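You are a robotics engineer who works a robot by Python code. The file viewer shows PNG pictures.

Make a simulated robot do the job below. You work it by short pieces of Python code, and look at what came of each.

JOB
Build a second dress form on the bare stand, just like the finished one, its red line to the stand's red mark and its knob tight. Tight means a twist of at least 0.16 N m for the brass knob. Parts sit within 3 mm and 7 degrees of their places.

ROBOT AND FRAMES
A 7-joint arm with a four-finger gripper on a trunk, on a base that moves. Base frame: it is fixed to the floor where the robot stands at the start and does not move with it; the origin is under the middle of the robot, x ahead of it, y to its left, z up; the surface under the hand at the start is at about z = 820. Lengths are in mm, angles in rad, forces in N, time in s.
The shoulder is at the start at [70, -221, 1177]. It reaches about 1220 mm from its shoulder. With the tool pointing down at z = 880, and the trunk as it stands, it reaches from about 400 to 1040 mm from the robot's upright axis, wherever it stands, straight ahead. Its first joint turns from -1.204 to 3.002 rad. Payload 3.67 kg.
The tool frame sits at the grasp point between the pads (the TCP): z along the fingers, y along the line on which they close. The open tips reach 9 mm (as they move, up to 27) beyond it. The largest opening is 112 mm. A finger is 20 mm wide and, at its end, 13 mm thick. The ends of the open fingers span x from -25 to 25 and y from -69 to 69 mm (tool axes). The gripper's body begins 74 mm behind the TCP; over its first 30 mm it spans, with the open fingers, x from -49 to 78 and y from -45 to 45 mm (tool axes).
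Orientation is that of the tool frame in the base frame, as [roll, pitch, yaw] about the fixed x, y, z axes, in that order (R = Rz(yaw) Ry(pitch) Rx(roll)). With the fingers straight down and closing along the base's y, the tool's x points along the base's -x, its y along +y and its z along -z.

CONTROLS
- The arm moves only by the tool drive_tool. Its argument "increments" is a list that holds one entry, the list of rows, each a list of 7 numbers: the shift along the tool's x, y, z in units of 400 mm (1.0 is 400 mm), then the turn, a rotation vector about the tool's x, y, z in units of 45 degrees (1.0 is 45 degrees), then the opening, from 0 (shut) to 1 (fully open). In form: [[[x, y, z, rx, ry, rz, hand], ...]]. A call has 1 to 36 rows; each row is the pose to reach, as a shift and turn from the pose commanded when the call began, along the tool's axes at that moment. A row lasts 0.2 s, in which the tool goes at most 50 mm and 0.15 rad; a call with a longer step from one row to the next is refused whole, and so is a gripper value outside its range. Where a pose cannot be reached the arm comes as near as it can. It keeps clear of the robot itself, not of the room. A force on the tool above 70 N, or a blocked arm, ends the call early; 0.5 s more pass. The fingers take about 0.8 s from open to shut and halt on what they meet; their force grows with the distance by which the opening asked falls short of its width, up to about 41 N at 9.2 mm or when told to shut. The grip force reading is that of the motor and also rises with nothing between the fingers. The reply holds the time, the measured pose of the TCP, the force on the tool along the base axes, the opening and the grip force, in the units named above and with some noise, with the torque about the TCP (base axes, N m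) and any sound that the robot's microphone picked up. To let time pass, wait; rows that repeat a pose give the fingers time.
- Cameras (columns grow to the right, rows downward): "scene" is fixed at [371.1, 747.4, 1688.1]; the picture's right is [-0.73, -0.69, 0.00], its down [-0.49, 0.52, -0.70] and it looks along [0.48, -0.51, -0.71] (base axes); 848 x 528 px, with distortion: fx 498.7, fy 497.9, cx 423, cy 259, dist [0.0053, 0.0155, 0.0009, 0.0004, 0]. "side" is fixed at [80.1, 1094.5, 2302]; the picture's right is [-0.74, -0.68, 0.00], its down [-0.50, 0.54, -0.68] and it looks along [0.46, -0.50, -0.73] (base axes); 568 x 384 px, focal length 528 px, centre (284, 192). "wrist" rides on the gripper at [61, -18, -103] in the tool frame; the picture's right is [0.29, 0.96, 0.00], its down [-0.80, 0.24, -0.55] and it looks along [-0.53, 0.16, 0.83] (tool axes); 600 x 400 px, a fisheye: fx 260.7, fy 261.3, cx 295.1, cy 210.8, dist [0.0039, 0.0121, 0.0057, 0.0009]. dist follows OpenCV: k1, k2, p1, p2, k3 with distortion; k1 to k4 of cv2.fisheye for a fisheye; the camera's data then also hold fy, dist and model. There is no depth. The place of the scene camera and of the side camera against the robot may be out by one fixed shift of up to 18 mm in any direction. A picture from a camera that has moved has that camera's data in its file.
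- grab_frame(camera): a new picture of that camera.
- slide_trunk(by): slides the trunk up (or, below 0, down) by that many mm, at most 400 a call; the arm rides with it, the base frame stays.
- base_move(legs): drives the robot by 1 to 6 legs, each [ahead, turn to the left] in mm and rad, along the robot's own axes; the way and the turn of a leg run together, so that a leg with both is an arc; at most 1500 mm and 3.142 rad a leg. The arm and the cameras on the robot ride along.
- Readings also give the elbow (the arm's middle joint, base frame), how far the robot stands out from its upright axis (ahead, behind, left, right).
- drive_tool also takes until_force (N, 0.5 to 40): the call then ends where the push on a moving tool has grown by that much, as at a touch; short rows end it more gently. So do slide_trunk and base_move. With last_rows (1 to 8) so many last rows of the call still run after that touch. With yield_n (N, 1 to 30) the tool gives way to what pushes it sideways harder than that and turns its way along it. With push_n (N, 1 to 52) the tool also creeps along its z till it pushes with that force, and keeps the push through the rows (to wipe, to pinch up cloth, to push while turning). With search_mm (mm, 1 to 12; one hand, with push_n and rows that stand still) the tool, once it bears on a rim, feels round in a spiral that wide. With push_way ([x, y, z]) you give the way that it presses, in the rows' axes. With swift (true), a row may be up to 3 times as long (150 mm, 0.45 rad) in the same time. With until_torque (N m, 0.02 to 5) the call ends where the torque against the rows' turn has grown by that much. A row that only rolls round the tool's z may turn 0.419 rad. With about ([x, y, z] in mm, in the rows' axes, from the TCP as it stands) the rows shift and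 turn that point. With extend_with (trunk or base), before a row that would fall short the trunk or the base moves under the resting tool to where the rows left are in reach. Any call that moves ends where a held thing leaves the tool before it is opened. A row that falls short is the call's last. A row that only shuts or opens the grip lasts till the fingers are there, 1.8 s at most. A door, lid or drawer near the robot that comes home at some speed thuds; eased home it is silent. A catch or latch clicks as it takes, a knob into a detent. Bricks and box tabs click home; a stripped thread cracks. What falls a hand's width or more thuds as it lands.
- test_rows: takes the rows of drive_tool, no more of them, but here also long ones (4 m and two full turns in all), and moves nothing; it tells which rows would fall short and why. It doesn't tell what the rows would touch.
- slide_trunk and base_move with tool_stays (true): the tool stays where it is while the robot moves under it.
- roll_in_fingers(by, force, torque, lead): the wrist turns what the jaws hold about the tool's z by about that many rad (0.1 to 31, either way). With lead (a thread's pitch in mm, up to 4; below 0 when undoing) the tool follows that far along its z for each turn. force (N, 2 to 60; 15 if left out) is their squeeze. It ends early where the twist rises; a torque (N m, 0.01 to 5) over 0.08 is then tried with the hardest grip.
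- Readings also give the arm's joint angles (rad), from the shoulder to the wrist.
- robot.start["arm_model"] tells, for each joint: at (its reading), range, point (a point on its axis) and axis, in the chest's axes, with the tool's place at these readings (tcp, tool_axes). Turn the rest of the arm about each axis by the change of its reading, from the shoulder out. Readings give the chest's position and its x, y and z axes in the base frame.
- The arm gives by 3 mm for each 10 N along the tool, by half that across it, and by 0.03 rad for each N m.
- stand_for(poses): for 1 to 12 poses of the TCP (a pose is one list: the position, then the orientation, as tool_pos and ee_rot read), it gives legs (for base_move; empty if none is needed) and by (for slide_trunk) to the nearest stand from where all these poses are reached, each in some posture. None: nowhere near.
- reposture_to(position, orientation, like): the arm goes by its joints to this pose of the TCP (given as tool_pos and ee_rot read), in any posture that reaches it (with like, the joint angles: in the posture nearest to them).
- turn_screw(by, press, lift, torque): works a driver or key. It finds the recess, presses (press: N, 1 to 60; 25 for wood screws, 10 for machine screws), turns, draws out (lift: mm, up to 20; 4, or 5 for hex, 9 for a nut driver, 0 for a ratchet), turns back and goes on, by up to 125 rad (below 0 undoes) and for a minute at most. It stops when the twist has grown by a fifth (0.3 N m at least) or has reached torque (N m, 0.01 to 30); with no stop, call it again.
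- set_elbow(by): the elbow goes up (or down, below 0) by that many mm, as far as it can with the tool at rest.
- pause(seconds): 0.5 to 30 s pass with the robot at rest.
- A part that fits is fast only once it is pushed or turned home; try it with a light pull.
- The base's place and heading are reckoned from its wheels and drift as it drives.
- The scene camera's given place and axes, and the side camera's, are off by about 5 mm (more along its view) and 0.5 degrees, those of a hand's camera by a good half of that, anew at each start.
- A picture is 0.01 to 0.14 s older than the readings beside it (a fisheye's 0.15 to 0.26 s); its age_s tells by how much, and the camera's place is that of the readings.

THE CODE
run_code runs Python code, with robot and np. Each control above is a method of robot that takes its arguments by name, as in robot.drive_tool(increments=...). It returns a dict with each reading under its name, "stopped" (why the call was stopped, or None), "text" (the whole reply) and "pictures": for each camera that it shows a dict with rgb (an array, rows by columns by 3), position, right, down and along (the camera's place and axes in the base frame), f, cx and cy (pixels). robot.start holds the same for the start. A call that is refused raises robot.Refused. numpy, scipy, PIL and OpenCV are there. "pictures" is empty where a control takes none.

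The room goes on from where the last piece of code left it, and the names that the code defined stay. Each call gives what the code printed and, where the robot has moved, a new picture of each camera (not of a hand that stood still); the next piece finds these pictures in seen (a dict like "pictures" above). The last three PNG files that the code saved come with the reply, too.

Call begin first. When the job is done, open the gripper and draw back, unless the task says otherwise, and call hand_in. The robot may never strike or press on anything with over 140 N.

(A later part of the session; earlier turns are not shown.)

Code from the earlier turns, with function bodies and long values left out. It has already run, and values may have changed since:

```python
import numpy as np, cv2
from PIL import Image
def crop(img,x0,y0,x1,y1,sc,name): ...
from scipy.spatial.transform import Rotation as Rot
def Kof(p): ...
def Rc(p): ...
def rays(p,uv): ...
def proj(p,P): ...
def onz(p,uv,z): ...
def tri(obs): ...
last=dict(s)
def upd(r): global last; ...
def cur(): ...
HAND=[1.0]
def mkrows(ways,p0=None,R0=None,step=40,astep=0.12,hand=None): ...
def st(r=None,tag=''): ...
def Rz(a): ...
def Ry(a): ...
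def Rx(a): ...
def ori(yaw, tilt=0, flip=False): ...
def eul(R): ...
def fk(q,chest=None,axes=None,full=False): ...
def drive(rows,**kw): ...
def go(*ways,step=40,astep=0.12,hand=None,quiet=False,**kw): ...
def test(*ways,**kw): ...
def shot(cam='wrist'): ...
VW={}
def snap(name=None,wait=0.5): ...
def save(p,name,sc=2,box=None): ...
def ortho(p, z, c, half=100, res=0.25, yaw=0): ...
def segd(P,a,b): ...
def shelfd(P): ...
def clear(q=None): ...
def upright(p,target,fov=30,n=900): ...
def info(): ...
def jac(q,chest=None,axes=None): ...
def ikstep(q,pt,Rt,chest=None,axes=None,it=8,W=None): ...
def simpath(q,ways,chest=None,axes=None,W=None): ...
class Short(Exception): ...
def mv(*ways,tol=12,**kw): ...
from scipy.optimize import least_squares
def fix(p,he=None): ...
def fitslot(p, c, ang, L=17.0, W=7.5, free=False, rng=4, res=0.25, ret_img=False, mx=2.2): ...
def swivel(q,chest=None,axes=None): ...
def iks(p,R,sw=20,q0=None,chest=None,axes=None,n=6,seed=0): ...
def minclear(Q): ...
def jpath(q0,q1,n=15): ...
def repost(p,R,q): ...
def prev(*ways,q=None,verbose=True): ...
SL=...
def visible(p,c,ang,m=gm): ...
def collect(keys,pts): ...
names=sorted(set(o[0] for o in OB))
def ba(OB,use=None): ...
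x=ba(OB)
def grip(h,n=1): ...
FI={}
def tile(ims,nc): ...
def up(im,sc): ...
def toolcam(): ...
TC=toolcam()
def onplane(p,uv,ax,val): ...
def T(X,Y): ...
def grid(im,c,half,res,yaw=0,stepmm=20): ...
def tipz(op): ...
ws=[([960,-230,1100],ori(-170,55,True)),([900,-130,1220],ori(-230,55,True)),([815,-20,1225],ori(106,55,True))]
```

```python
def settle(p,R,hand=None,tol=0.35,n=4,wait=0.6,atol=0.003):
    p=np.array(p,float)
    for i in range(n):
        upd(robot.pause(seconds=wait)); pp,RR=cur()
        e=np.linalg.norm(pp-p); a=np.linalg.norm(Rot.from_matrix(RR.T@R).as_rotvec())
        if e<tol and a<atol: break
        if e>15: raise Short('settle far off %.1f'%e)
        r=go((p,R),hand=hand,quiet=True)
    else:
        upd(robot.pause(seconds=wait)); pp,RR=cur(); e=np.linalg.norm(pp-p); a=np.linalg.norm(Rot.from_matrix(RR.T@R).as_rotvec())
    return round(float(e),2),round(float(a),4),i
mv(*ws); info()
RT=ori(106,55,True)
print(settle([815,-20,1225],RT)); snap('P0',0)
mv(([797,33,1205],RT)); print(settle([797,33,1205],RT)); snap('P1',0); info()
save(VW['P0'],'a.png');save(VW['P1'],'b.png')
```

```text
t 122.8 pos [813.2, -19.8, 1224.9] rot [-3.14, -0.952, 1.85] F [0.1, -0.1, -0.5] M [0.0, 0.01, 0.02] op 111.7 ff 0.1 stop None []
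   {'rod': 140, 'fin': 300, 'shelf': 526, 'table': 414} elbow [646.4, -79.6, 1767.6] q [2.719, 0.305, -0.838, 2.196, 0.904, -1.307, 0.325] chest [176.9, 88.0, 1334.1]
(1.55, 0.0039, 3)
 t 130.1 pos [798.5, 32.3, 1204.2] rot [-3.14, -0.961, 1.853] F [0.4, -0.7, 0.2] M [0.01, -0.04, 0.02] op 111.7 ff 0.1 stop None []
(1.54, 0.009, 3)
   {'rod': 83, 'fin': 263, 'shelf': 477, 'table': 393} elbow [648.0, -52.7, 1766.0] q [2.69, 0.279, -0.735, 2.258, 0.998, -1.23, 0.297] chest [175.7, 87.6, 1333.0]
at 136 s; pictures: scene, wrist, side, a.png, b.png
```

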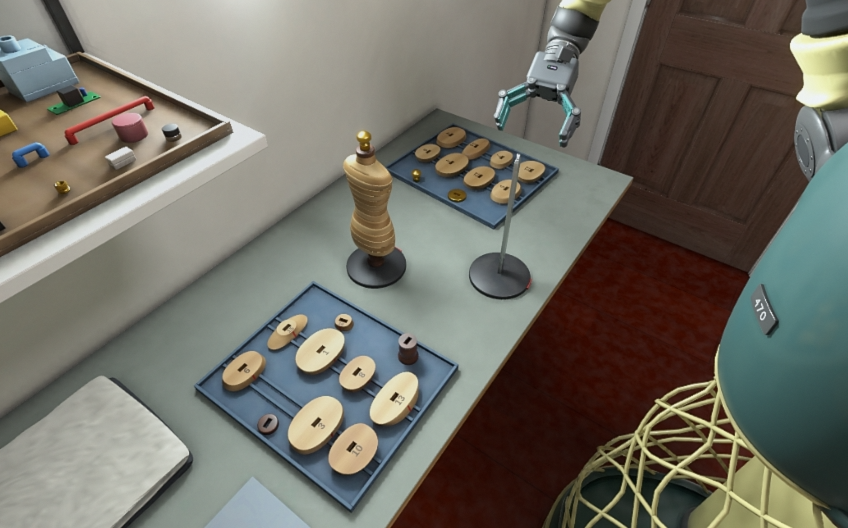

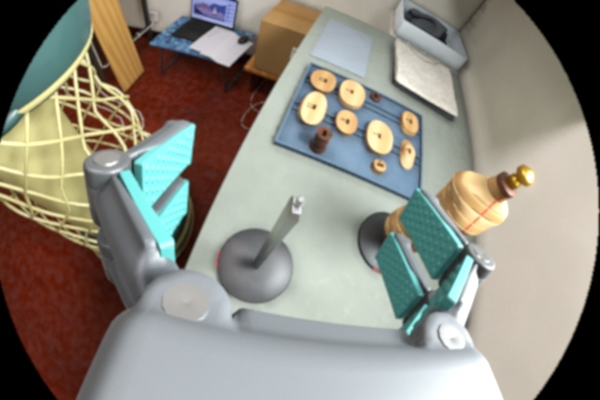

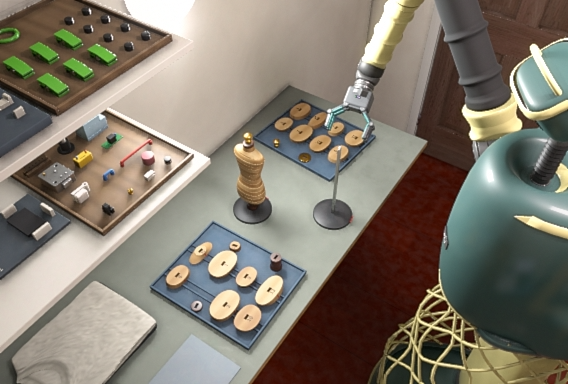

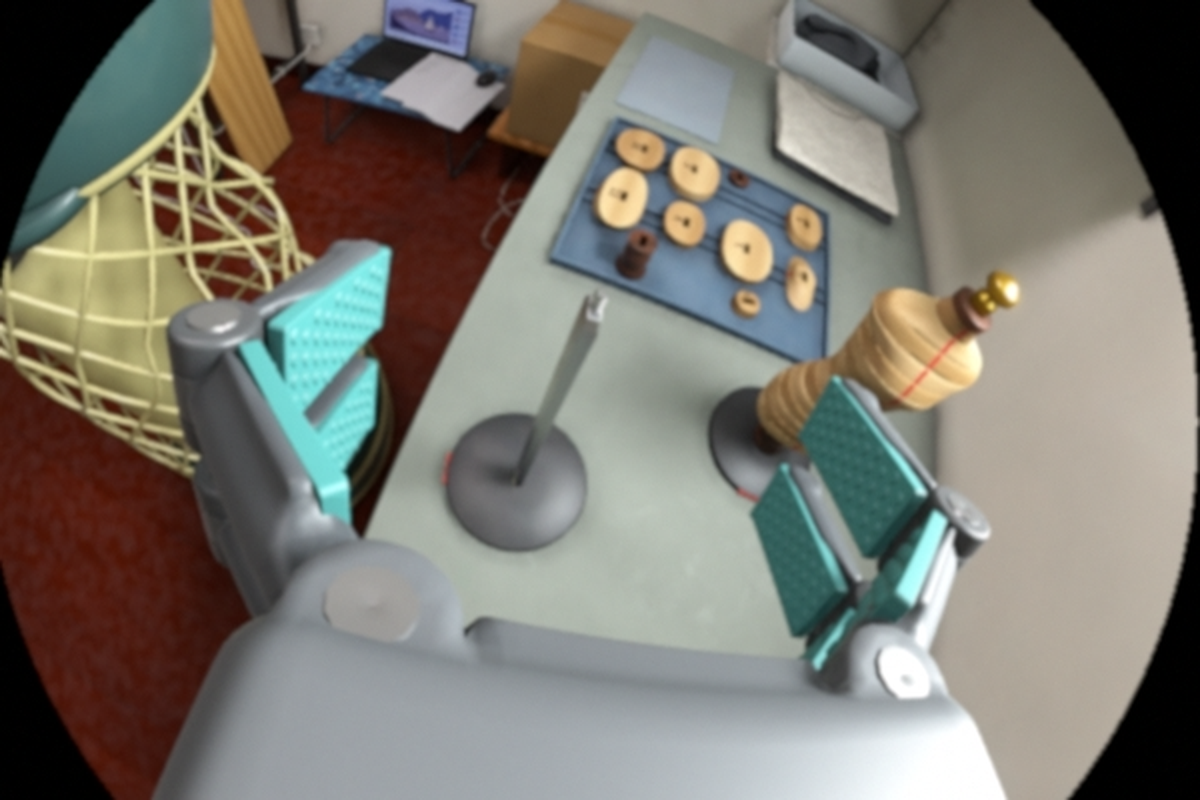

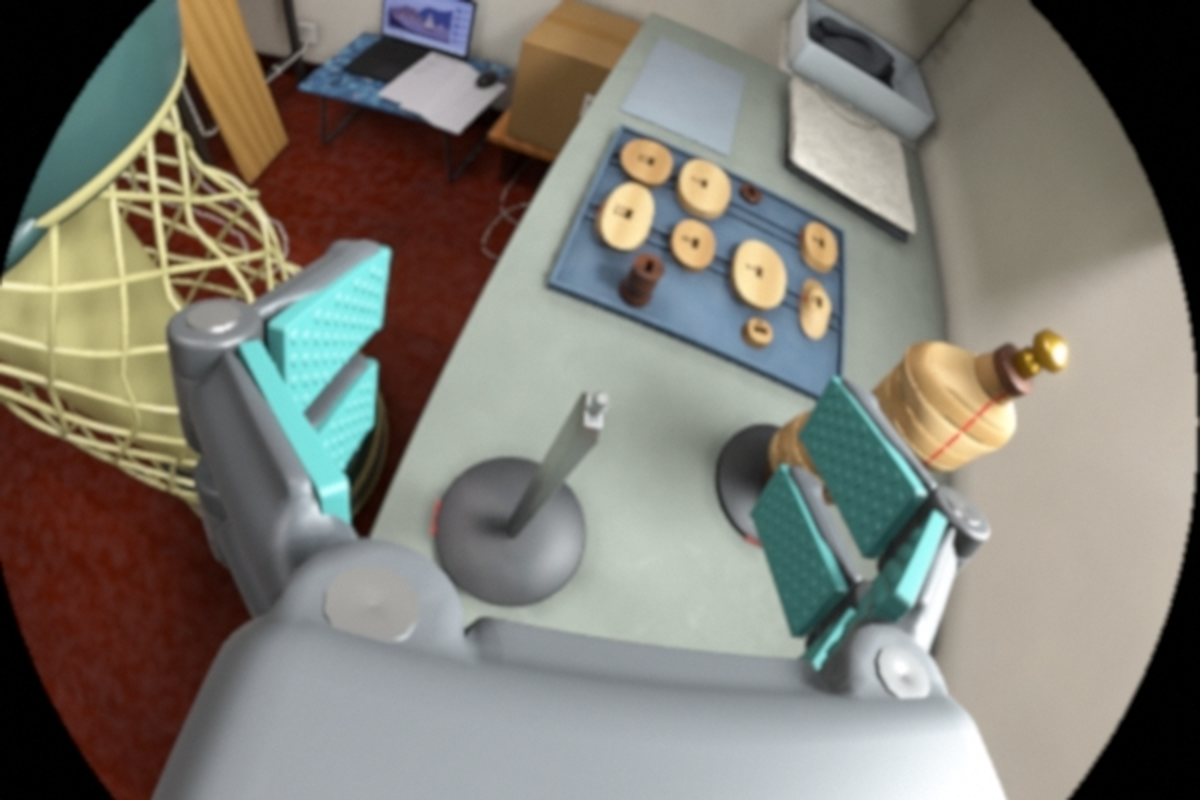

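```python
def step(dp=(0,0,0),drot=(0,0,0),n=1,hold=0,**kw):
    p,R=cur(); dp=np.array(dp,float); drot=np.array(drot,float)
    rows=[[*(R.T@dp*i/n/400),*(R.T@drot*i/n/(np.pi/4)),HAND[0]] for i in range(1,n+1)]
    rows=[[float(v) for v in r] for r in rows]
    return drive(rows+[rows[-1]]*hold,**kw)
def err(pt,Rt):
    p,R=cur(); return p-pt,Rot.from_matrix(R@Rt.T).as_rotvec()*1000
p0,R0=cur()
def show(tag): print(tag,last['t'],*err(p0,R0),last['chest position'])
for i in range(3): upd(robot.pause(seconds=1)); show('pause')
for i in range(2): step(); show('zero'); upd(robot.pause(seconds=1)); show('  pause')
for d in [(0,0,10),(1,0,0),(1,0,0),(-1,0,0),(-1,0,0),(0,1,0),(0,-1,0),(0,0,1),(0,0,-1),(.4,0,0),(.4,0,0),(0,.4,0)]:
    step(d); show(str(d)); upd(robot.pause(seconds=.5)); show('  pause'); upd(robot.pause(seconds=1.5)); show('  pause')
```

```text
pause 137.1 [0.1 0.1 0. ] [0. 0. 0.] [175.8, 87.6, 1333.0]
pause 138.1 [0.1 0.1 0. ] [0. 0. 0.] [175.8, 87.6, 1333.0]
pause 139.1 [0.1 0.1 0. ] [0. 0. 0.] [175.8, 87.6, 1333.0]
zero 139.3 [0.1 0.1 0. ] [0. 0. 0.] [175.8, 87.6, 1333.0]
  pause 140.3 [0.1 0.1 0. ] [0. 0. 0.] [175.8, 87.6, 1333.0]
zero 140.6 [0.1 0.1 0. ] [0. 0. 0.] [175.8, 87.6, 1333.0]
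  pause 141.6 [0.1 0.1 0. ] [0. 0. 0.] [175.8, 87.6, 1333.0]
(0, 0, 10) 142.4 [ 0.8  1.5 10.5] [0. 0. 0.] [176.1, 87.6, 1333.0]
  pause 142.9 [ 0.6  1.5 10.5] [0. 0. 0.] [176.0, 87.6, 1333.0]
  pause 144.4 [ 0.4  1.5 10.5] [0. 0. 0.] [175.8, 87.6, 1333.0]
(1, 0, 0) 144.6 [ 0.4  1.5 10.6] [0. 0. 0.] [175.8, 87.6, 1333.0]
  pause 145.1 [ 0.4  1.5 10.5] [0. 0. 0.] [175.8, 87.6, 1333.0]
  pause 146.6 [ 0.4  1.5 10.5] [0. 0. 0.] [175.8, 87.6, 1333.0]
(1, 0, 0) 147.0 [ 1.5  0.6 10.8] [-0.33   1.109  1.631] [175.8, 87.6, 1333.0]
  pause 147.5 [ 1.5  0.5 10.8] [0. 0. 0.] [175.8, 87.6, 1333.0]
  pause 149.0 [ 1.5  0.5 10.8] [0. 0. 0.] [175.8, 87.6, 1333.0]
(-1, 0, 0) 149.8 [ 0.   1.  11.7] [0. 0. 0.] [175.8, 87.6, 1333.0]
  pause 150.3 [ 0.   1.1 11.7] [0. 0. 0.] [175.8, 87.6, 1333.0]
  pause 151.8 [ 0.   1.1 11.7] [0. 0. 0.] [175.8, 87.6, 1333.0]
(-1, 0, 0) 152.6 [1.1 1.1 9.6] [ 1.123 -0.269 -0.816] [175.8, 87.5, 1333.0]
  pause 153.1 [1.1 1.2 9.6] [-1.587 -1.68  -2.63 ] [175.8, 87.6, 1333.0]
  pause 154.6 [1.1 1.2 9.6] [-1.587 -1.68  -2.63 ] [175.8, 87.6, 1333.0]
(0, 1, 0) 154.9 [1.1 1.2 9.7] [-1.587 -1.68  -2.63 ] [175.8, 87.6, 1333.0]
  pause 155.4 [1.1 1.2 9.7] [-1.587 -1.68  -2.63 ] [175.8, 87.6, 1333.0]
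  pause 156.9 [1.1 1.2 9.7] [-1.587 -1.68  -2.63 ] [175.8, 87.6, 1333.0]
(0, -1, 0) 157.2 [1.1 1.2 9.7] [-1.587 -1.68  -2.63 ] [175.8, 87.6, 1333.0]
  pause 157.7 [1.1 1.2 9.7] [-1.587 -1.68  -2.63 ] [175.8, 87.6, 1333.0]
  pause 159.2 [1.1 1.2 9.7] [-1.587 -1.68  -2.63 ] [175.8, 87.6, 1333.0]
(0, 0, 1) 159.9 [-0.5  0.4  9.9] [-1.587 -1.68  -2.63 ] [175.9, 87.6, 1333.0]
  pause 160.4 [-0.6  0.4  9.9] [-1.587 -1.68  -2.63 ] [175.8, 87.6, 1333.0]
  pause 161.9 [-0.6  0.4  9.9] [-1.587 -1.68  -2.63 ] [175.8, 87.6, 1333.0]
(0, 0, -1) 162.1 [-0.7  0.4  9.9] [-1.587 -1.68  -2.63 ] [175.8, 87.6, 1333.0]
  pause 162.6 [-0.9  0.8  9.6] [-1.587 -1.68  -2.63 ] [175.8, 87.6, 1333.0]
  pause 164.1 [-0.9  0.8  9.6] [-1.587 -1.68  -2.63 ] [175.8, 87.6, 1333.0]
(0.4, 0, 0) 164.5 [-0.5  0.4  9.4] [-1.587 -1.68  -2.63 ] [175.7, 87.7, 1333.0]
  pause 165.0 [-0.2  1.3  9.9] [-1.587 -1.68  -2.63 ] [175.8, 87.6, 1333.0]
  pause 166.5 [-0.2  1.3  9.9] [-1.587 -1.68  -2.63 ] [175.8, 87.6, 1333.0]
(0.4, 0, 0) 166.8 [1.  1.8 9. ] [-1.917 -0.569 -1.   ] [175.8, 87.6, 1333.0]
  pause 167.3 [1.1 1.8 8.9] [-1.587 -1.68  -2.63 ] [175.8, 87.6, 1333.0]
  pause 168.8 [1.1 1.8 9. ] [-1.587 -1.68  -2.63 ] [175.8, 87.6, 1333.0]
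(0, 0.4, 0) 169.1 [1.  1.8 9. ] [-1.587 -1.68  -2.63 ] [175.8, 87.6, 1333.0]
  pause 169.6 [1.  1.8 9. ] [-1.587 -1.68  -2.63 ] [175.8, 87.6, 1333.0]
  pause 171.1 [1.  1.8 9. ] [-1.587 -1.68  -2.63 ] [175.8, 87.6, 1333.0]
at 171 s; pictures: scene, wrist, side
```

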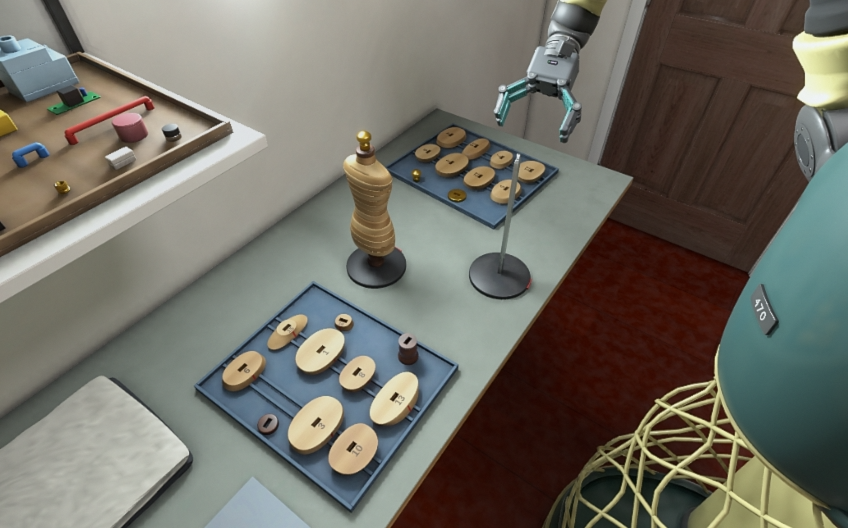

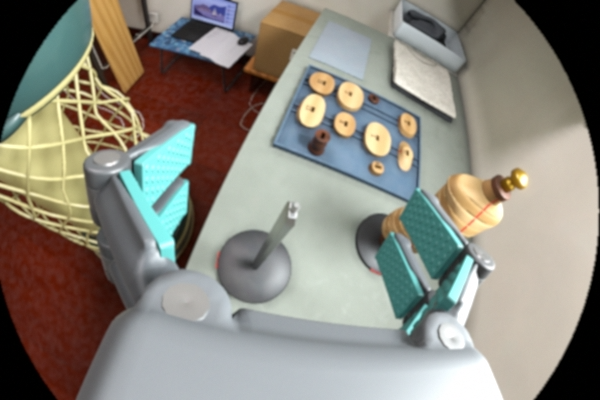

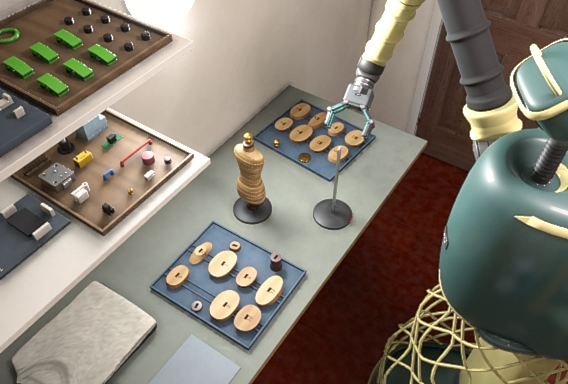

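```python
ws=[([815,-25,1200],RT),([812,-15,1120],ori(106,65,True))]
prev(*ws); mv(*ws); snap('P2',1); info()
ws=[([850,-10,1125],ori(140,65,True))]
prev(*ws); mv(*ws); snap('P3',1); info()
ims=[upright(fix(VW[k]),[789,57,1160],10,500) for k in ['P0','P1','P2','P3','R1','R2']]
Image.fromarray(tile(ims,3)).save('a.png')
```

```text
prev: end [ 2.563  0.565 -0.724  2.142  0.946 -1.276  0.175] sw -1 margin [0.27 0.7  1.74 0.28 1.9  0.72 2.7 ] min|q6| 1.25 {'rod': 102, 'fin': 272, 'shelf': 495, 'table': 291}
 t 172.6 pos [811.8, -16.9, 1118.8] rot [-3.133, -1.137, 1.843] F [-0.7, -0.2, 0.3] M [0.03, 0.03, 0.0] op 111.7 ff 0.1 stop None []
   {'rod': 112, 'fin': 275, 'shelf': 548, 'table': 290} elbow [740.6, -156.7, 1675.0] q [2.562, 0.567, -0.728, 2.14, 0.941, -1.281, 0.176] chest [176.2, 87.3, 1332.7]
 prev: end [ 2.395  0.493 -0.548  1.852  0.547 -1.522  0.183] sw -3 margin [0.43 0.89 1.86 0.41 1.98 0.48 2.8 ] min|q6| 1.31 {'rod': 113, 'fin': 208, 'shelf': 509, 'table': 291}
 t 175.0 pos [850.7, -8.2, 1125.5] rot [3.133, -1.135, 2.454] F [0.1, 0.3, 1.3] M [0.01, -0.01, -0.01] op 111.7 ff 0.2 stop None []
   {'rod': 122, 'fin': 197, 'shelf': 501, 'table': 297} elbow [777.7, -87.6, 1645.8] q [2.398, 0.496, -0.545, 1.855, 0.548, -1.518, 0.183] chest [176.1, 87.5, 1333.4]
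at 176 s; pictures: scene, wrist, side, a.png
```

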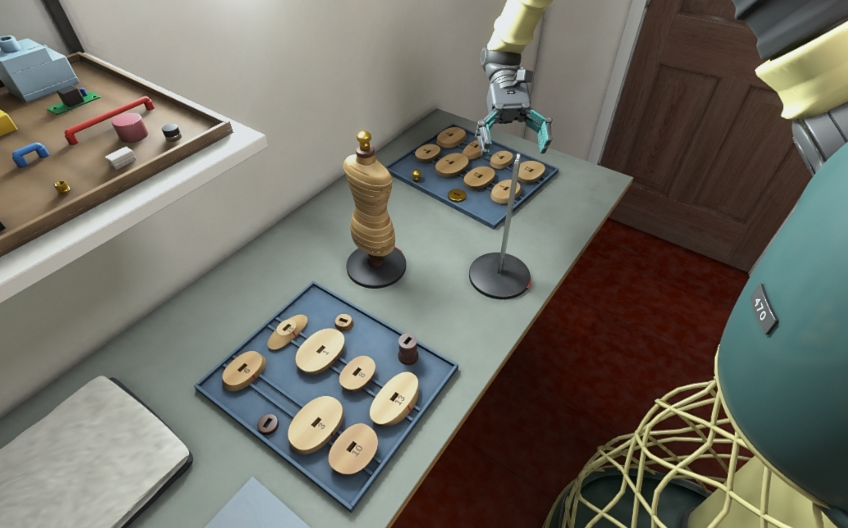

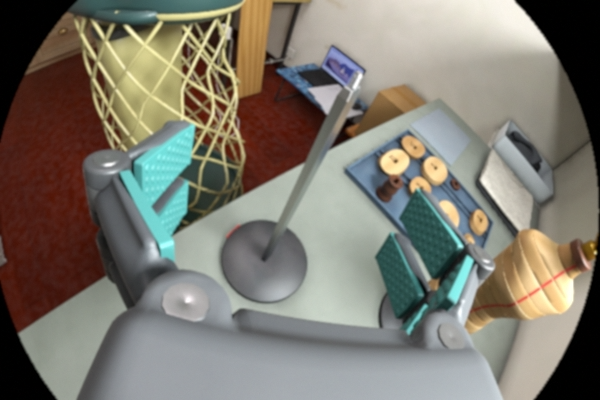

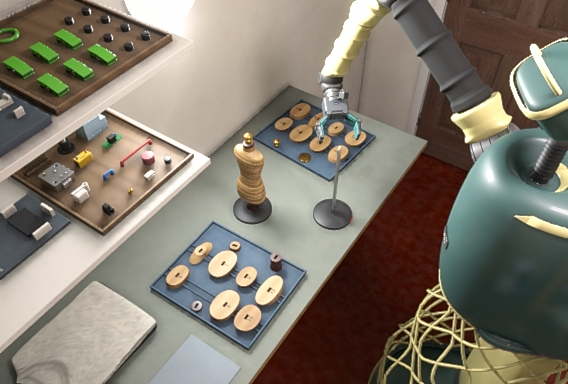

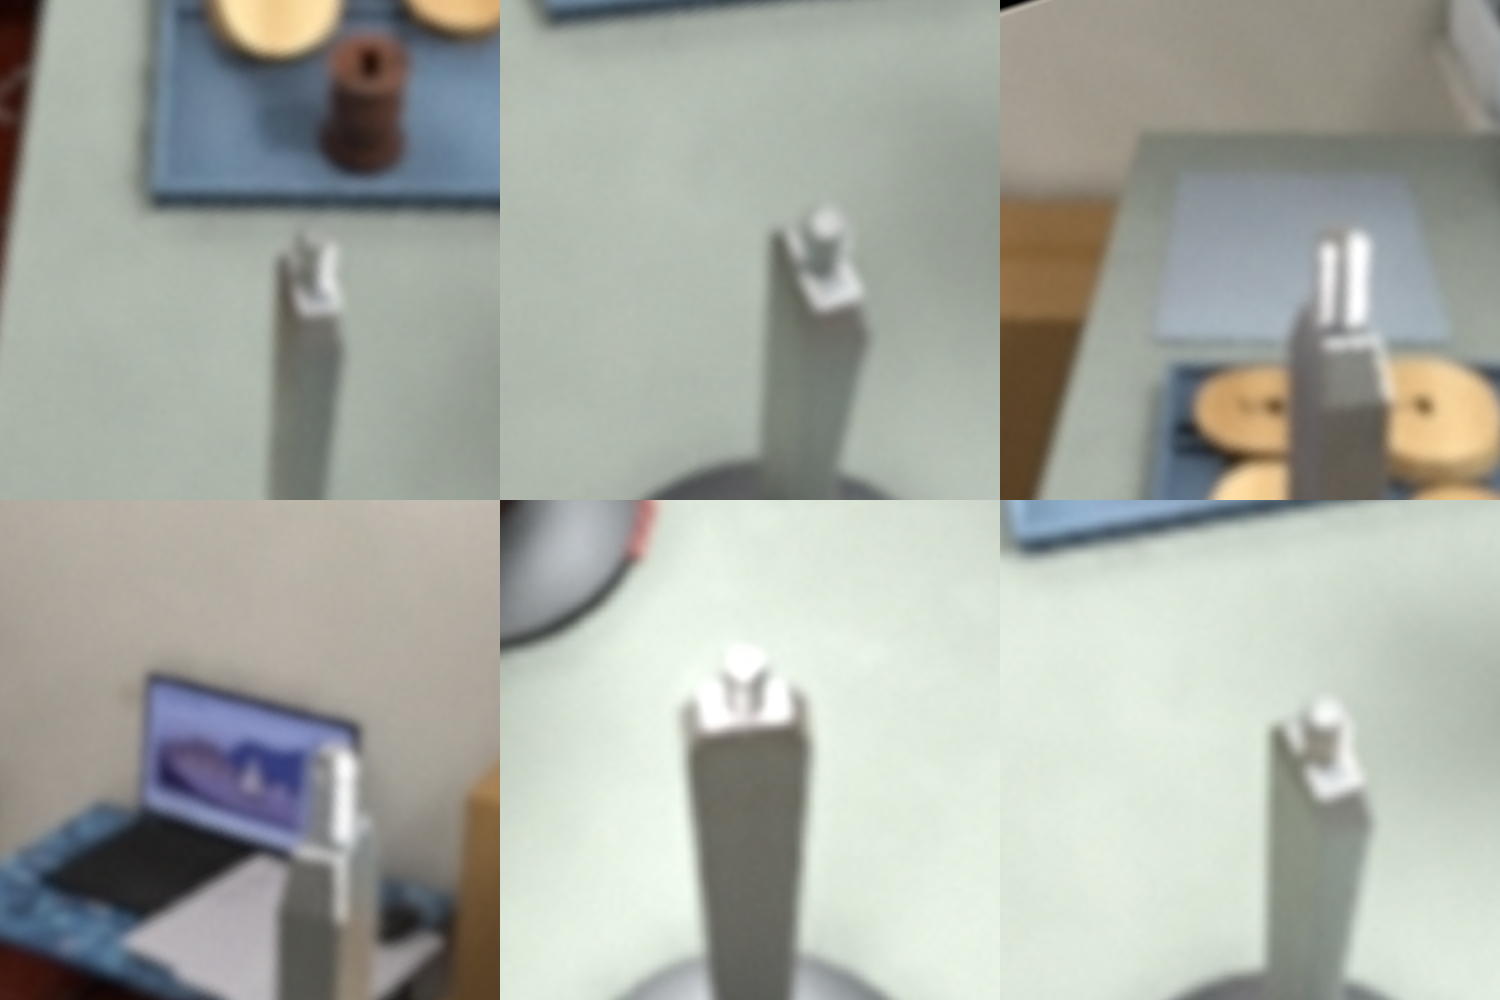

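```python
def upr2uv(p,target,fov,n,XY):
    z=np.array(target,float)-p['position']; z/=np.linalg.norm(z)
    x=np.cross(z,[0,0,1.]); x/=np.linalg.norm(x); y=np.cross(z,x)
    g=(np.array(XY,float)%n/(n-1)*2-1)*np.tan(np.radians(fov))
    return proj(p,p['position']+100*(z+g[0]*x+g[1]*y))[0]
def triu(d,target=[789,57,1160],fov=10,n=500):
    return tri([(fix(VW[k]),upr2uv(fix(VW[k]),target,fov,n,xy)) for k,xy in d.items()])
print('stud top',triu({'P1':(826,224),'P2':(1344,235),'P3':(336,753),'R1':(745,662),'R2':(1326,714)}))
print('near-left corner',triu({'P1':(820,312),'P2':(1323,346),'P3':(298,853),'R1':(704,731),'R2':(1323,802)}))
print('near-right corner',triu({'P1':(861,297),'P2':(1374,341),'P3':(343,858),'R2':(1362,784)}))
print('far-left corner',triu({'P1':(782,232),'R1':(795,724),'R2':(1284,727)}))
ims=[grid(ortho(fix(VW[k]),832,(790,57),80,.3,16),0,80,.3,stepmm=10) for k in ['P0','P1','P2','P3','R1','R2']]
Image.fromarray(tile(ims,3)).save('a.png')
```

```text
stud top (array([ 799.195,   60.417, 1161.419]), [1.4528635886400034, 0.5758594672666899, 0.5223749999446026, 1.5412832275374821, 0.7421306398961046])
near-left corner (array([ 797.323,   58.792, 1146.478]), [5.5498942299646234, 1.7834112151658041, 3.0638942707425563, 8.842140908812896, 4.7884666306173775])
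near-right corner (array([ 803.628,   55.815, 1150.322]), [0.8227807724789863, 0.47888630469447324, 0.7864762675927491, 0.3785255258028883])
far-left corner (array([ 791.947,   53.827, 1168.964]), [2.357513972716767, 4.927144546456469, 2.7289183586710566])
at 176 s; pictures: a.png
```

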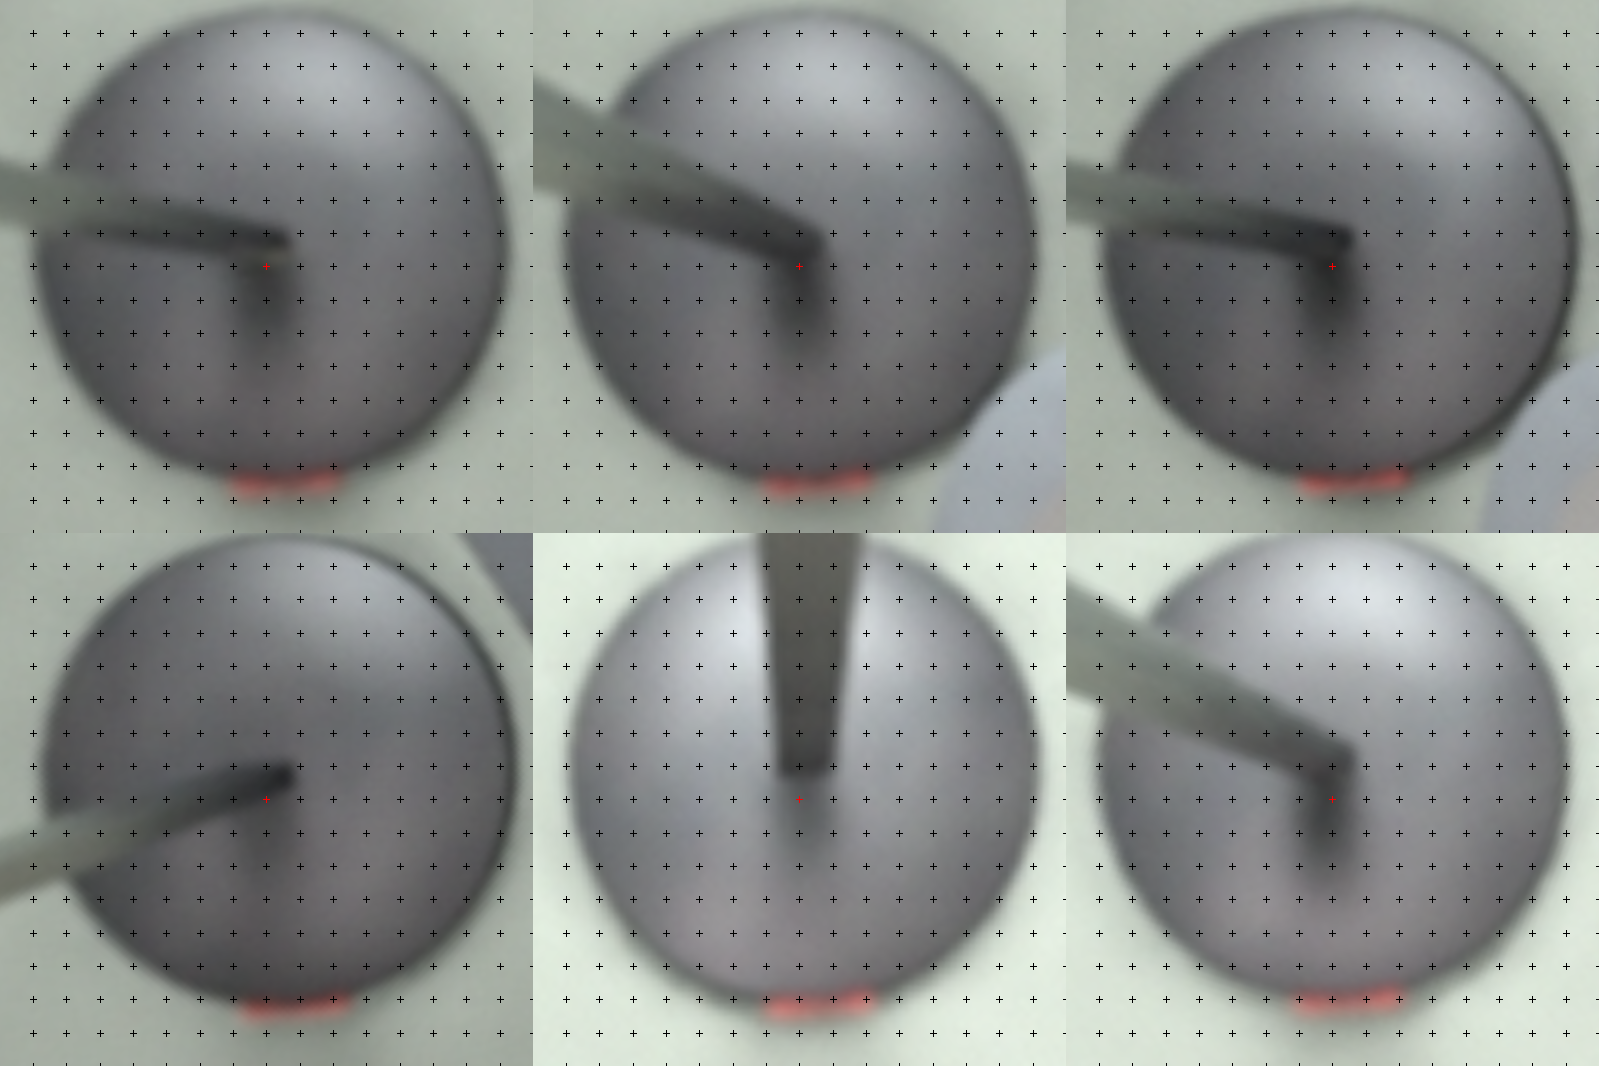

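```python
ROD=np.array([799.,60]); HD=109.8
RT=ori(HD,55,True)
def uvec(a): return np.array([np.cos(np.radians(a)),np.sin(np.radians(a)),0])
pr=np.r_[ROD,0]-8*uvec(HD)
ws=[(pr-60*uvec(HD)+[0,0,1125],RT)]
prev(*ws); mv(*ws)
mv((pr+[0,0,1125],RT),until_force=4,step=20); snap('D0',1); st(); info()
for i,z in enumerate([1040,960,885]):
    prev((pr+[0,0,z],RT))
    mv((pr+[0,0,z],RT),until_force=4,step=20); snap('D%d'%(i+1),1); st(); info()
Image.fromarray(tile([VW['D%d'%i]['rgb'] for i in range(4)],2)).save('a.png')
```

```text
prev: end [ 2.57   0.459 -0.701  2.143  0.912 -1.175  0.225] sw -3 margin [0.4  0.86 1.86 0.37 1.95 0.54 2.77] min|q6| 1.18 {'rod': 93, 'fin': 205, 'shelf': 504, 'table': 299}
 t 178.1 pos [820.2, -3.6, 1125.2] rot [-3.129, -0.956, 1.906] F [-0.5, -0.1, 0.0] M [-0.01, -0.04, 0.01] op 111.7 ff 0.2 stop None []
 t 181.5 pos [801.9, 50.9, 1124.6] rot [3.14, -0.959, 1.918] F [-0.1, 0.8, -0.5] M [-0.02, 0.01, 0.04] op 111.7 ff 0.1 stop None []
 t 182.5 pos [801.8, 51.0, 1124.6] rot [3.141, -0.96, 1.916] F [0.5, 1.2, 0.4] M [-0.01, 0.0, 0.0] op 111.7 ff 0.0 stop None []
   {'rod': 35, 'fin': 220, 'shelf': 467, 'table': 312} elbow [718.1, -85.5, 1710.6] q [2.567, 0.417, -0.607, 2.211, 0.995, -1.103, 0.22] chest [176.3, 87.6, 1334.3]
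 prev: end [ 2.411  0.529 -0.518  2.165  1.044 -1.013  0.108] sw 0 margin [0.44 0.85 1.98 0.31 1.82 0.93 2.81] min|q6| 1.01 {'rod': 33, 'fin': 214, 'shelf': 471, 'table': 249}
 t 186.3 pos [804.3, 54.6, 1042.4] rot [3.141, -0.959, 1.915] F [0.3, 0.2, -0.9] M [0.02, -0.01, 0.03] op 111.7 ff 0.1 stop None []
 t 187.3 pos [804.1, 54.6, 1042.8] rot [3.139, -0.96, 1.916] F [1.3, -0.3, 0.4] M [0.02, -0.01, -0.01] op 111.7 ff 0.1 stop None []
   {'rod': 32, 'fin': 212, 'shelf': 487, 'table': 230} elbow [778.7, -104.8, 1643.4] q [2.416, 0.527, -0.517, 2.164, 1.044, -1.014, 0.113] chest [176.5, 87.5, 1334.2]
 prev: end [ 2.246  0.623 -0.416  2.093  1.08  -0.948  0.021] sw 1 margin [0.59 0.95 2.07 0.36 1.78 1.01 2.91] min|q6| 0.95 {'rod': 32, 'fin': 212, 'shelf': 495, 'table': 168}
 t 191.0 pos [802.8, 52.6, 956.7] rot [3.141, -0.962, 1.916] F [-0.5, 0.5, 0.0] M [-0.01, -0.03, -0.03] op 111.7 ff 0.0 stop None []
 t 192.0 pos [801.8, 49.7, 957.1] rot [3.139, -0.959, 1.917] F [0.2, 0.3, 0.0] M [0.02, 0.03, 0.04] op 111.7 ff 0.0 stop None []
   {'rod': 34, 'fin': 216, 'shelf': 526, 'table': 145} elbow [821.0, -120.4, 1564.6] q [2.239, 0.623, -0.417, 2.091, 1.084, -0.953, 0.014] chest [176.6, 87.5, 1333.9]
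 prev: end [ 2.072  0.685 -0.307  2.004  1.112 -0.914 -0.044] sw 1 margin [0.78 1.05 2.18 0.45 1.75 1.07 2.96] min|q6| 0.91 {'rod': 33, 'fin': 214, 'shelf': 535, 'table': 73}
 t 195.3 pos [801.9, 54.4, 886.2] rot [3.141, -0.961, 1.915] F [0.0, -0.8, 1.1] M [0.01, 0.01, -0.02] op 111.7 ff 0.0 stop None []
 t 196.3 pos [801.9, 54.6, 886.5] rot [3.139, -0.96, 1.915] F [-1.2, -0.2, 0.2] M [0.0, -0.02, 0.03] op 111.7 ff 0.0 stop None []
   {'rod': 30, 'fin': 212, 'shelf': 538, 'table': 74} elbow [848.3, -129.9, 1494.8] q [2.075, 0.686, -0.302, 2.007, 1.114, -0.908, -0.042] chest [176.6, 87.5, 1334.5]
at 196 s; pictures: scene, wrist, side, a.png
```

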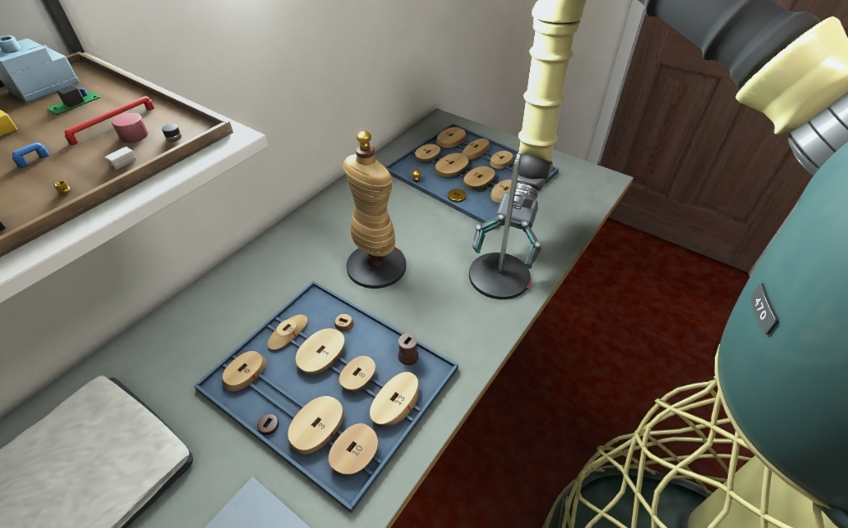

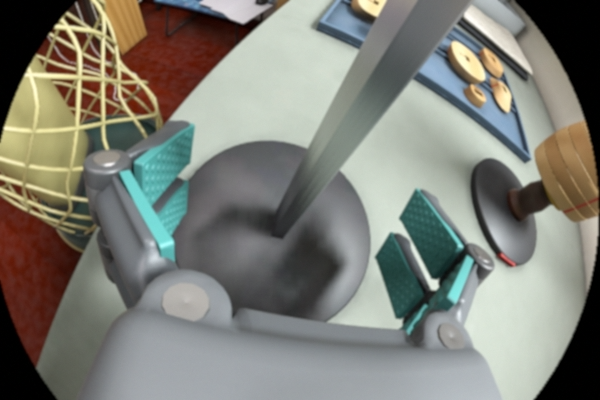

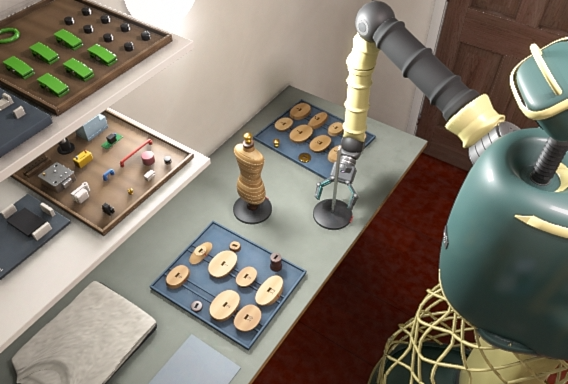

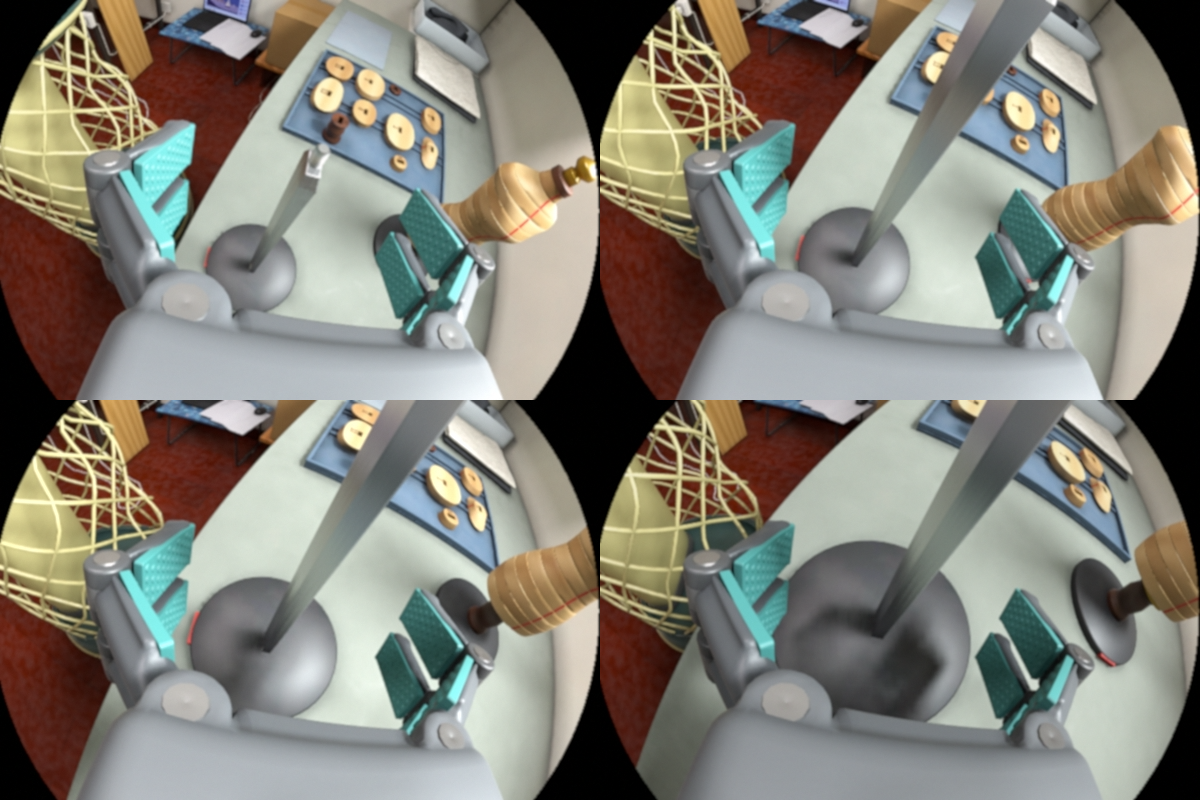

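```python
def azimg(p,c,z0,z1,ha=14,na=281,nz=40):
    # cylinder-like map about the camera's vertical: columns = azimuth offset (deg, + = left), rows = height at the rod's distance
    d=np.array(c[:2])-p['position'][:2]; D=np.linalg.norm(d); a0=np.degrees(np.arctan2(d[1],d[0]))
    az=a0+np.linspace(ha,-ha,na); zz=np.linspace(z1,z0,nz)
    Z,A=np.meshgrid(zz,np.radians(az),indexing='ij')
    P=np.stack([p['position'][0]+D*np.cos(A).ravel(),p['position'][1]+D*np.sin(A).ravel(),Z.ravel()],1)
    uv=proj(p,P).astype(np.float32)
    return cv2.remap(p['rgb'],uv[:,0].reshape(Z.shape),uv[:,1].reshape(Z.shape),cv2.INTER_CUBIC),az,zz,D
ims=[];AZ={}
for k in ['D1','D2','D3','P2','P3']:
    p=fix(VW[k]); zc=p['position'][2]
    z1=min(zc-20,1140); z0=zc-150 if k[0]=='D' else 1000
    im,az,zz,D=azimg(p,ROD,z0,z1,14 if k[0]=='D' else 7,281,500); ims.append(im); AZ[k]=(im,az,zz,D); print(k,p['position'],D,az[140],z0,z1)
Image.fromarray(np.hstack(ims)).save('a.png')
```

```text
D1 [ 802.243    3.13  1155.355] 56.96250766628795 93.26333360958276 1005.355003827159 1135.355003827159
D2 [ 799.956   -1.666 1069.703] 61.67348033792222 90.88805399644463 919.702752757572 1049.702752757572
D3 [799.991   3.132 999.055] 56.876893280307826 90.99847877815603 849.0550038271591 979.0550038271591
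P2 [ 812.565  -86.801 1221.589] 147.42654442185977 95.27930254216365 1000 1140
P3 [ 889.381  -65.603 1228.421] 154.74156998713283 125.73782779889686 1000 1140
at 196 s; pictures: a.png
```

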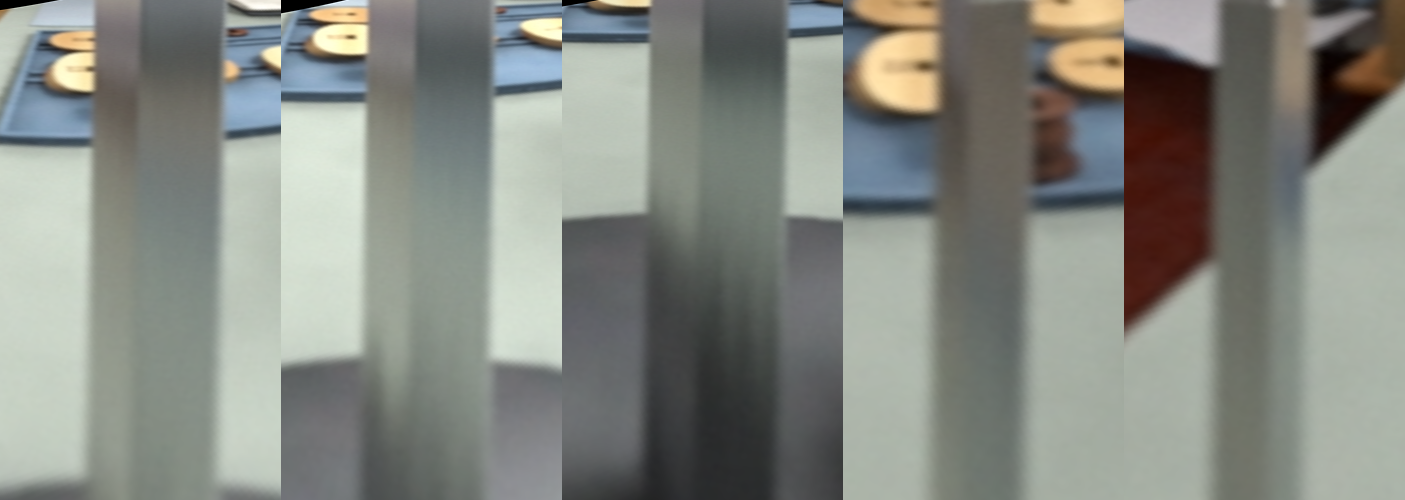

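```python
E={'D1':(93,137,222),'D2':(85,133,212),'D3':(88,139,222),'P2':(97,125,187),'P3':(91,149,186)}
def f(x):
    out=[]
    for k,e in E.items():
        im,az,zz,D=AZ[k]; cp=fix(VW[k])['position']
        L,W=x[3]/2,x[4]/2
        cs=[(L,W),(-L,W),(-L,-W)] if k!='P3' else [(-L,W),(-L,-W),(L,-W)]
        for c,px in zip(cs,e):
            P=np.r_[x[:2],0]+Rz(x[2])@np.r_[c,0]-cp
            out.append(np.radians(np.degrees(np.arctan2(P[1],P[0]))-az[px])*D)
    return np.array(out)
r=least_squares(f,[799,60,110,16,6]); print(r.x,r.fun.reshape(-1,3))
Image.fromarray(grid(ortho(fix(VW['D2']),834,(799,59),80,.2,20),0,80,.2,stepmm=10)).save('a.png')
# commanded-pose tracking
CP,CR=cur()
def resync():
    global CP,CR; CP,CR=cur()
def blend(g):
    global CP,CR; p,R=cur()
    CP=CP+g*(p-CP); CR=Rot.from_rotvec(g*Rot.from_matrix(R@CR.T).as_rotvec()).as_matrix()@CR
def cmd(ways,step=40,astep=.12,hand=None,hold=0,**kw):
    global CP,CR
    rows=mkrows(ways,CP,CR,step,astep,hand); rows+= [rows[-1]]*hold
    trunc=len(rows)>36; rows=rows[:36]
    r=drive(rows,**kw); w=np.array(rows[-1])
    CP=CP+CR@w[:3]*400; CR=CR@Rot.from_rotvec(w[3:6]*np.pi/4).as_matrix()
    p,R=cur(); e=np.linalg.norm(p-CP); a=np.linalg.norm(Rot.from_matrix(R@CR.T).as_rotvec())
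    r['short']=False
    if r['stopped'] or e>12 or a>.04: resync(); r['short']=not r['stopped']
    r['trunc']=trunc
    return r
def M(*ways,ok=False,g=0.25,**kw):
    ways=list(ways)
    while ways:
        n=len(ways)
        while n>1 and len(mkrows(ways[:n],CP,CR,kw.get('step',40),kw.get('astep',.12)))>36-kw.get('hold',0): n-=1
        r=cmd(ways[:n],**kw)
        if r['short'] or (r['stopped'] and not ok): print(r['text']); raise Short(str(r['stopped']))
        if r['stopped']: return r
        if not r['trunc']: ways=ways[n:]
    if g: blend(g)
    return r
def wait(t=0.6,g=0.3):
    r=upd(robot.pause(seconds=t))
    if g: blend(g)
    return r
def dev():
    p,R=cur(); return (p-CP).round(1),(Rot.from_matrix(R@CR.T).as_rotvec()*1000).round(0)
```

```text
[799.366  59.735 108.8    19.056   7.601] [[ 0.465  0.632  0.492]
 [-0.43  -0.363 -0.169]
 [ 0.261  0.323  0.143]
 [-0.241 -0.716 -0.603]
 [ 0.01   0.14  -0.032]]
at 196 s; pictures: a.png
```

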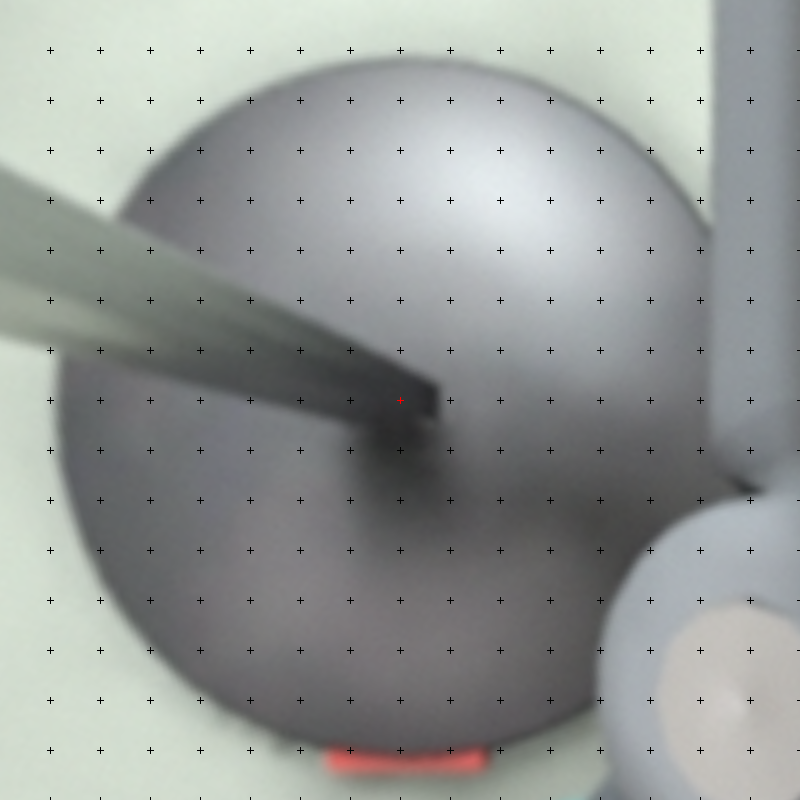

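```python
ROD=np.array([799.4,59.9]); HD=110.
RT=ori(HD,55,True)
def corner(op=None):
    p,R=cur(); op=last['opening'] if op is None else op
    return p+R@np.array([-25,0,tipz(op)])
def tcp_for(c,R,op): return np.array(c,float)-R@np.array([-25,0,tipz(op)])
def hv(op): return float(np.clip(op/112.2,0,1))
def touch(d,f=3,stepmm=2.5,**kw):
    r=M((CP+np.array(d,float),CR),ok=True,until_force=f,step=stepmm,g=0,**kw); return r
M((CP-130*uvec(HD),RT)); info()
c=corner(); c[2]=834
M((tcp_for(c,RT,70),RT,hv(70))); wait(1); print(corner(),last['opening'],dev())
r=touch((0,0,-22),3,1.5); print(r['text']); print(corner())
r=wait(1,0); print(corner(),r['mean force'])
M((CP+[0,0,4],CR)); r=wait(1,0); print(corner(),r['mean force'])
M((CP+[0,0,30],CR))
```

```text
{'rod': 158, 'fin': 284, 'shelf': 569, 'table': 74} elbow [844.6, -165.2, 1485.4] q [2.075, 0.747, -0.478, 1.845, 0.962, -1.105, 0.01] chest [176.3, 89.3, 1334.3]
[847.628 -72.828 833.957] 69.7 (array([-0.5,  0.2, -0. ]), array([2., 2., 3.]))
t: 202.2
tool_pos: [851.3, -76.3, 853.6]
ee_rot: [-3.138, -0.964, 1.923]
wrist_force: [0.5, -0.1, 0.2]
moment: [0.01, 0.0, -0.01]
opening: 69.7
finger_force: 0.0
joint angles: [2.0, 0.785, -0.428, 1.787, 0.951, -1.101, 0.005]
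elbow: [849.1, -178.9, 1454.1]
joints allow a turn about the tool's z of: [3.142, -3.84]
trunk travel left (down, up): [-783.0, 57.0]
robot x, y, heading: [178.7, 87.4, 0.605]
stands out: [517.0, 280.0, 300.0, 755.0]
chest position: [177.0, 87.2, 1333.6]
chest axes: [[0.8252, 0.5649, -0.0001], [-0.5649, 0.8252, 0.0006], [0.0005, -0.0004, 1.0]]
stopped in row 10: the force on the tool changed by as much as was asked; the commanded pose now lies on the row's line, as far along as the tool got
[849.828 -72.528 820.357]
[849.842 -72.523 820.257] [-0.29, 0.25, 1.14]
[848.428 -72.528 824.457] [0.08, -0.1, 0.01]
at 206 s; pictures: scene, wrist, side
```

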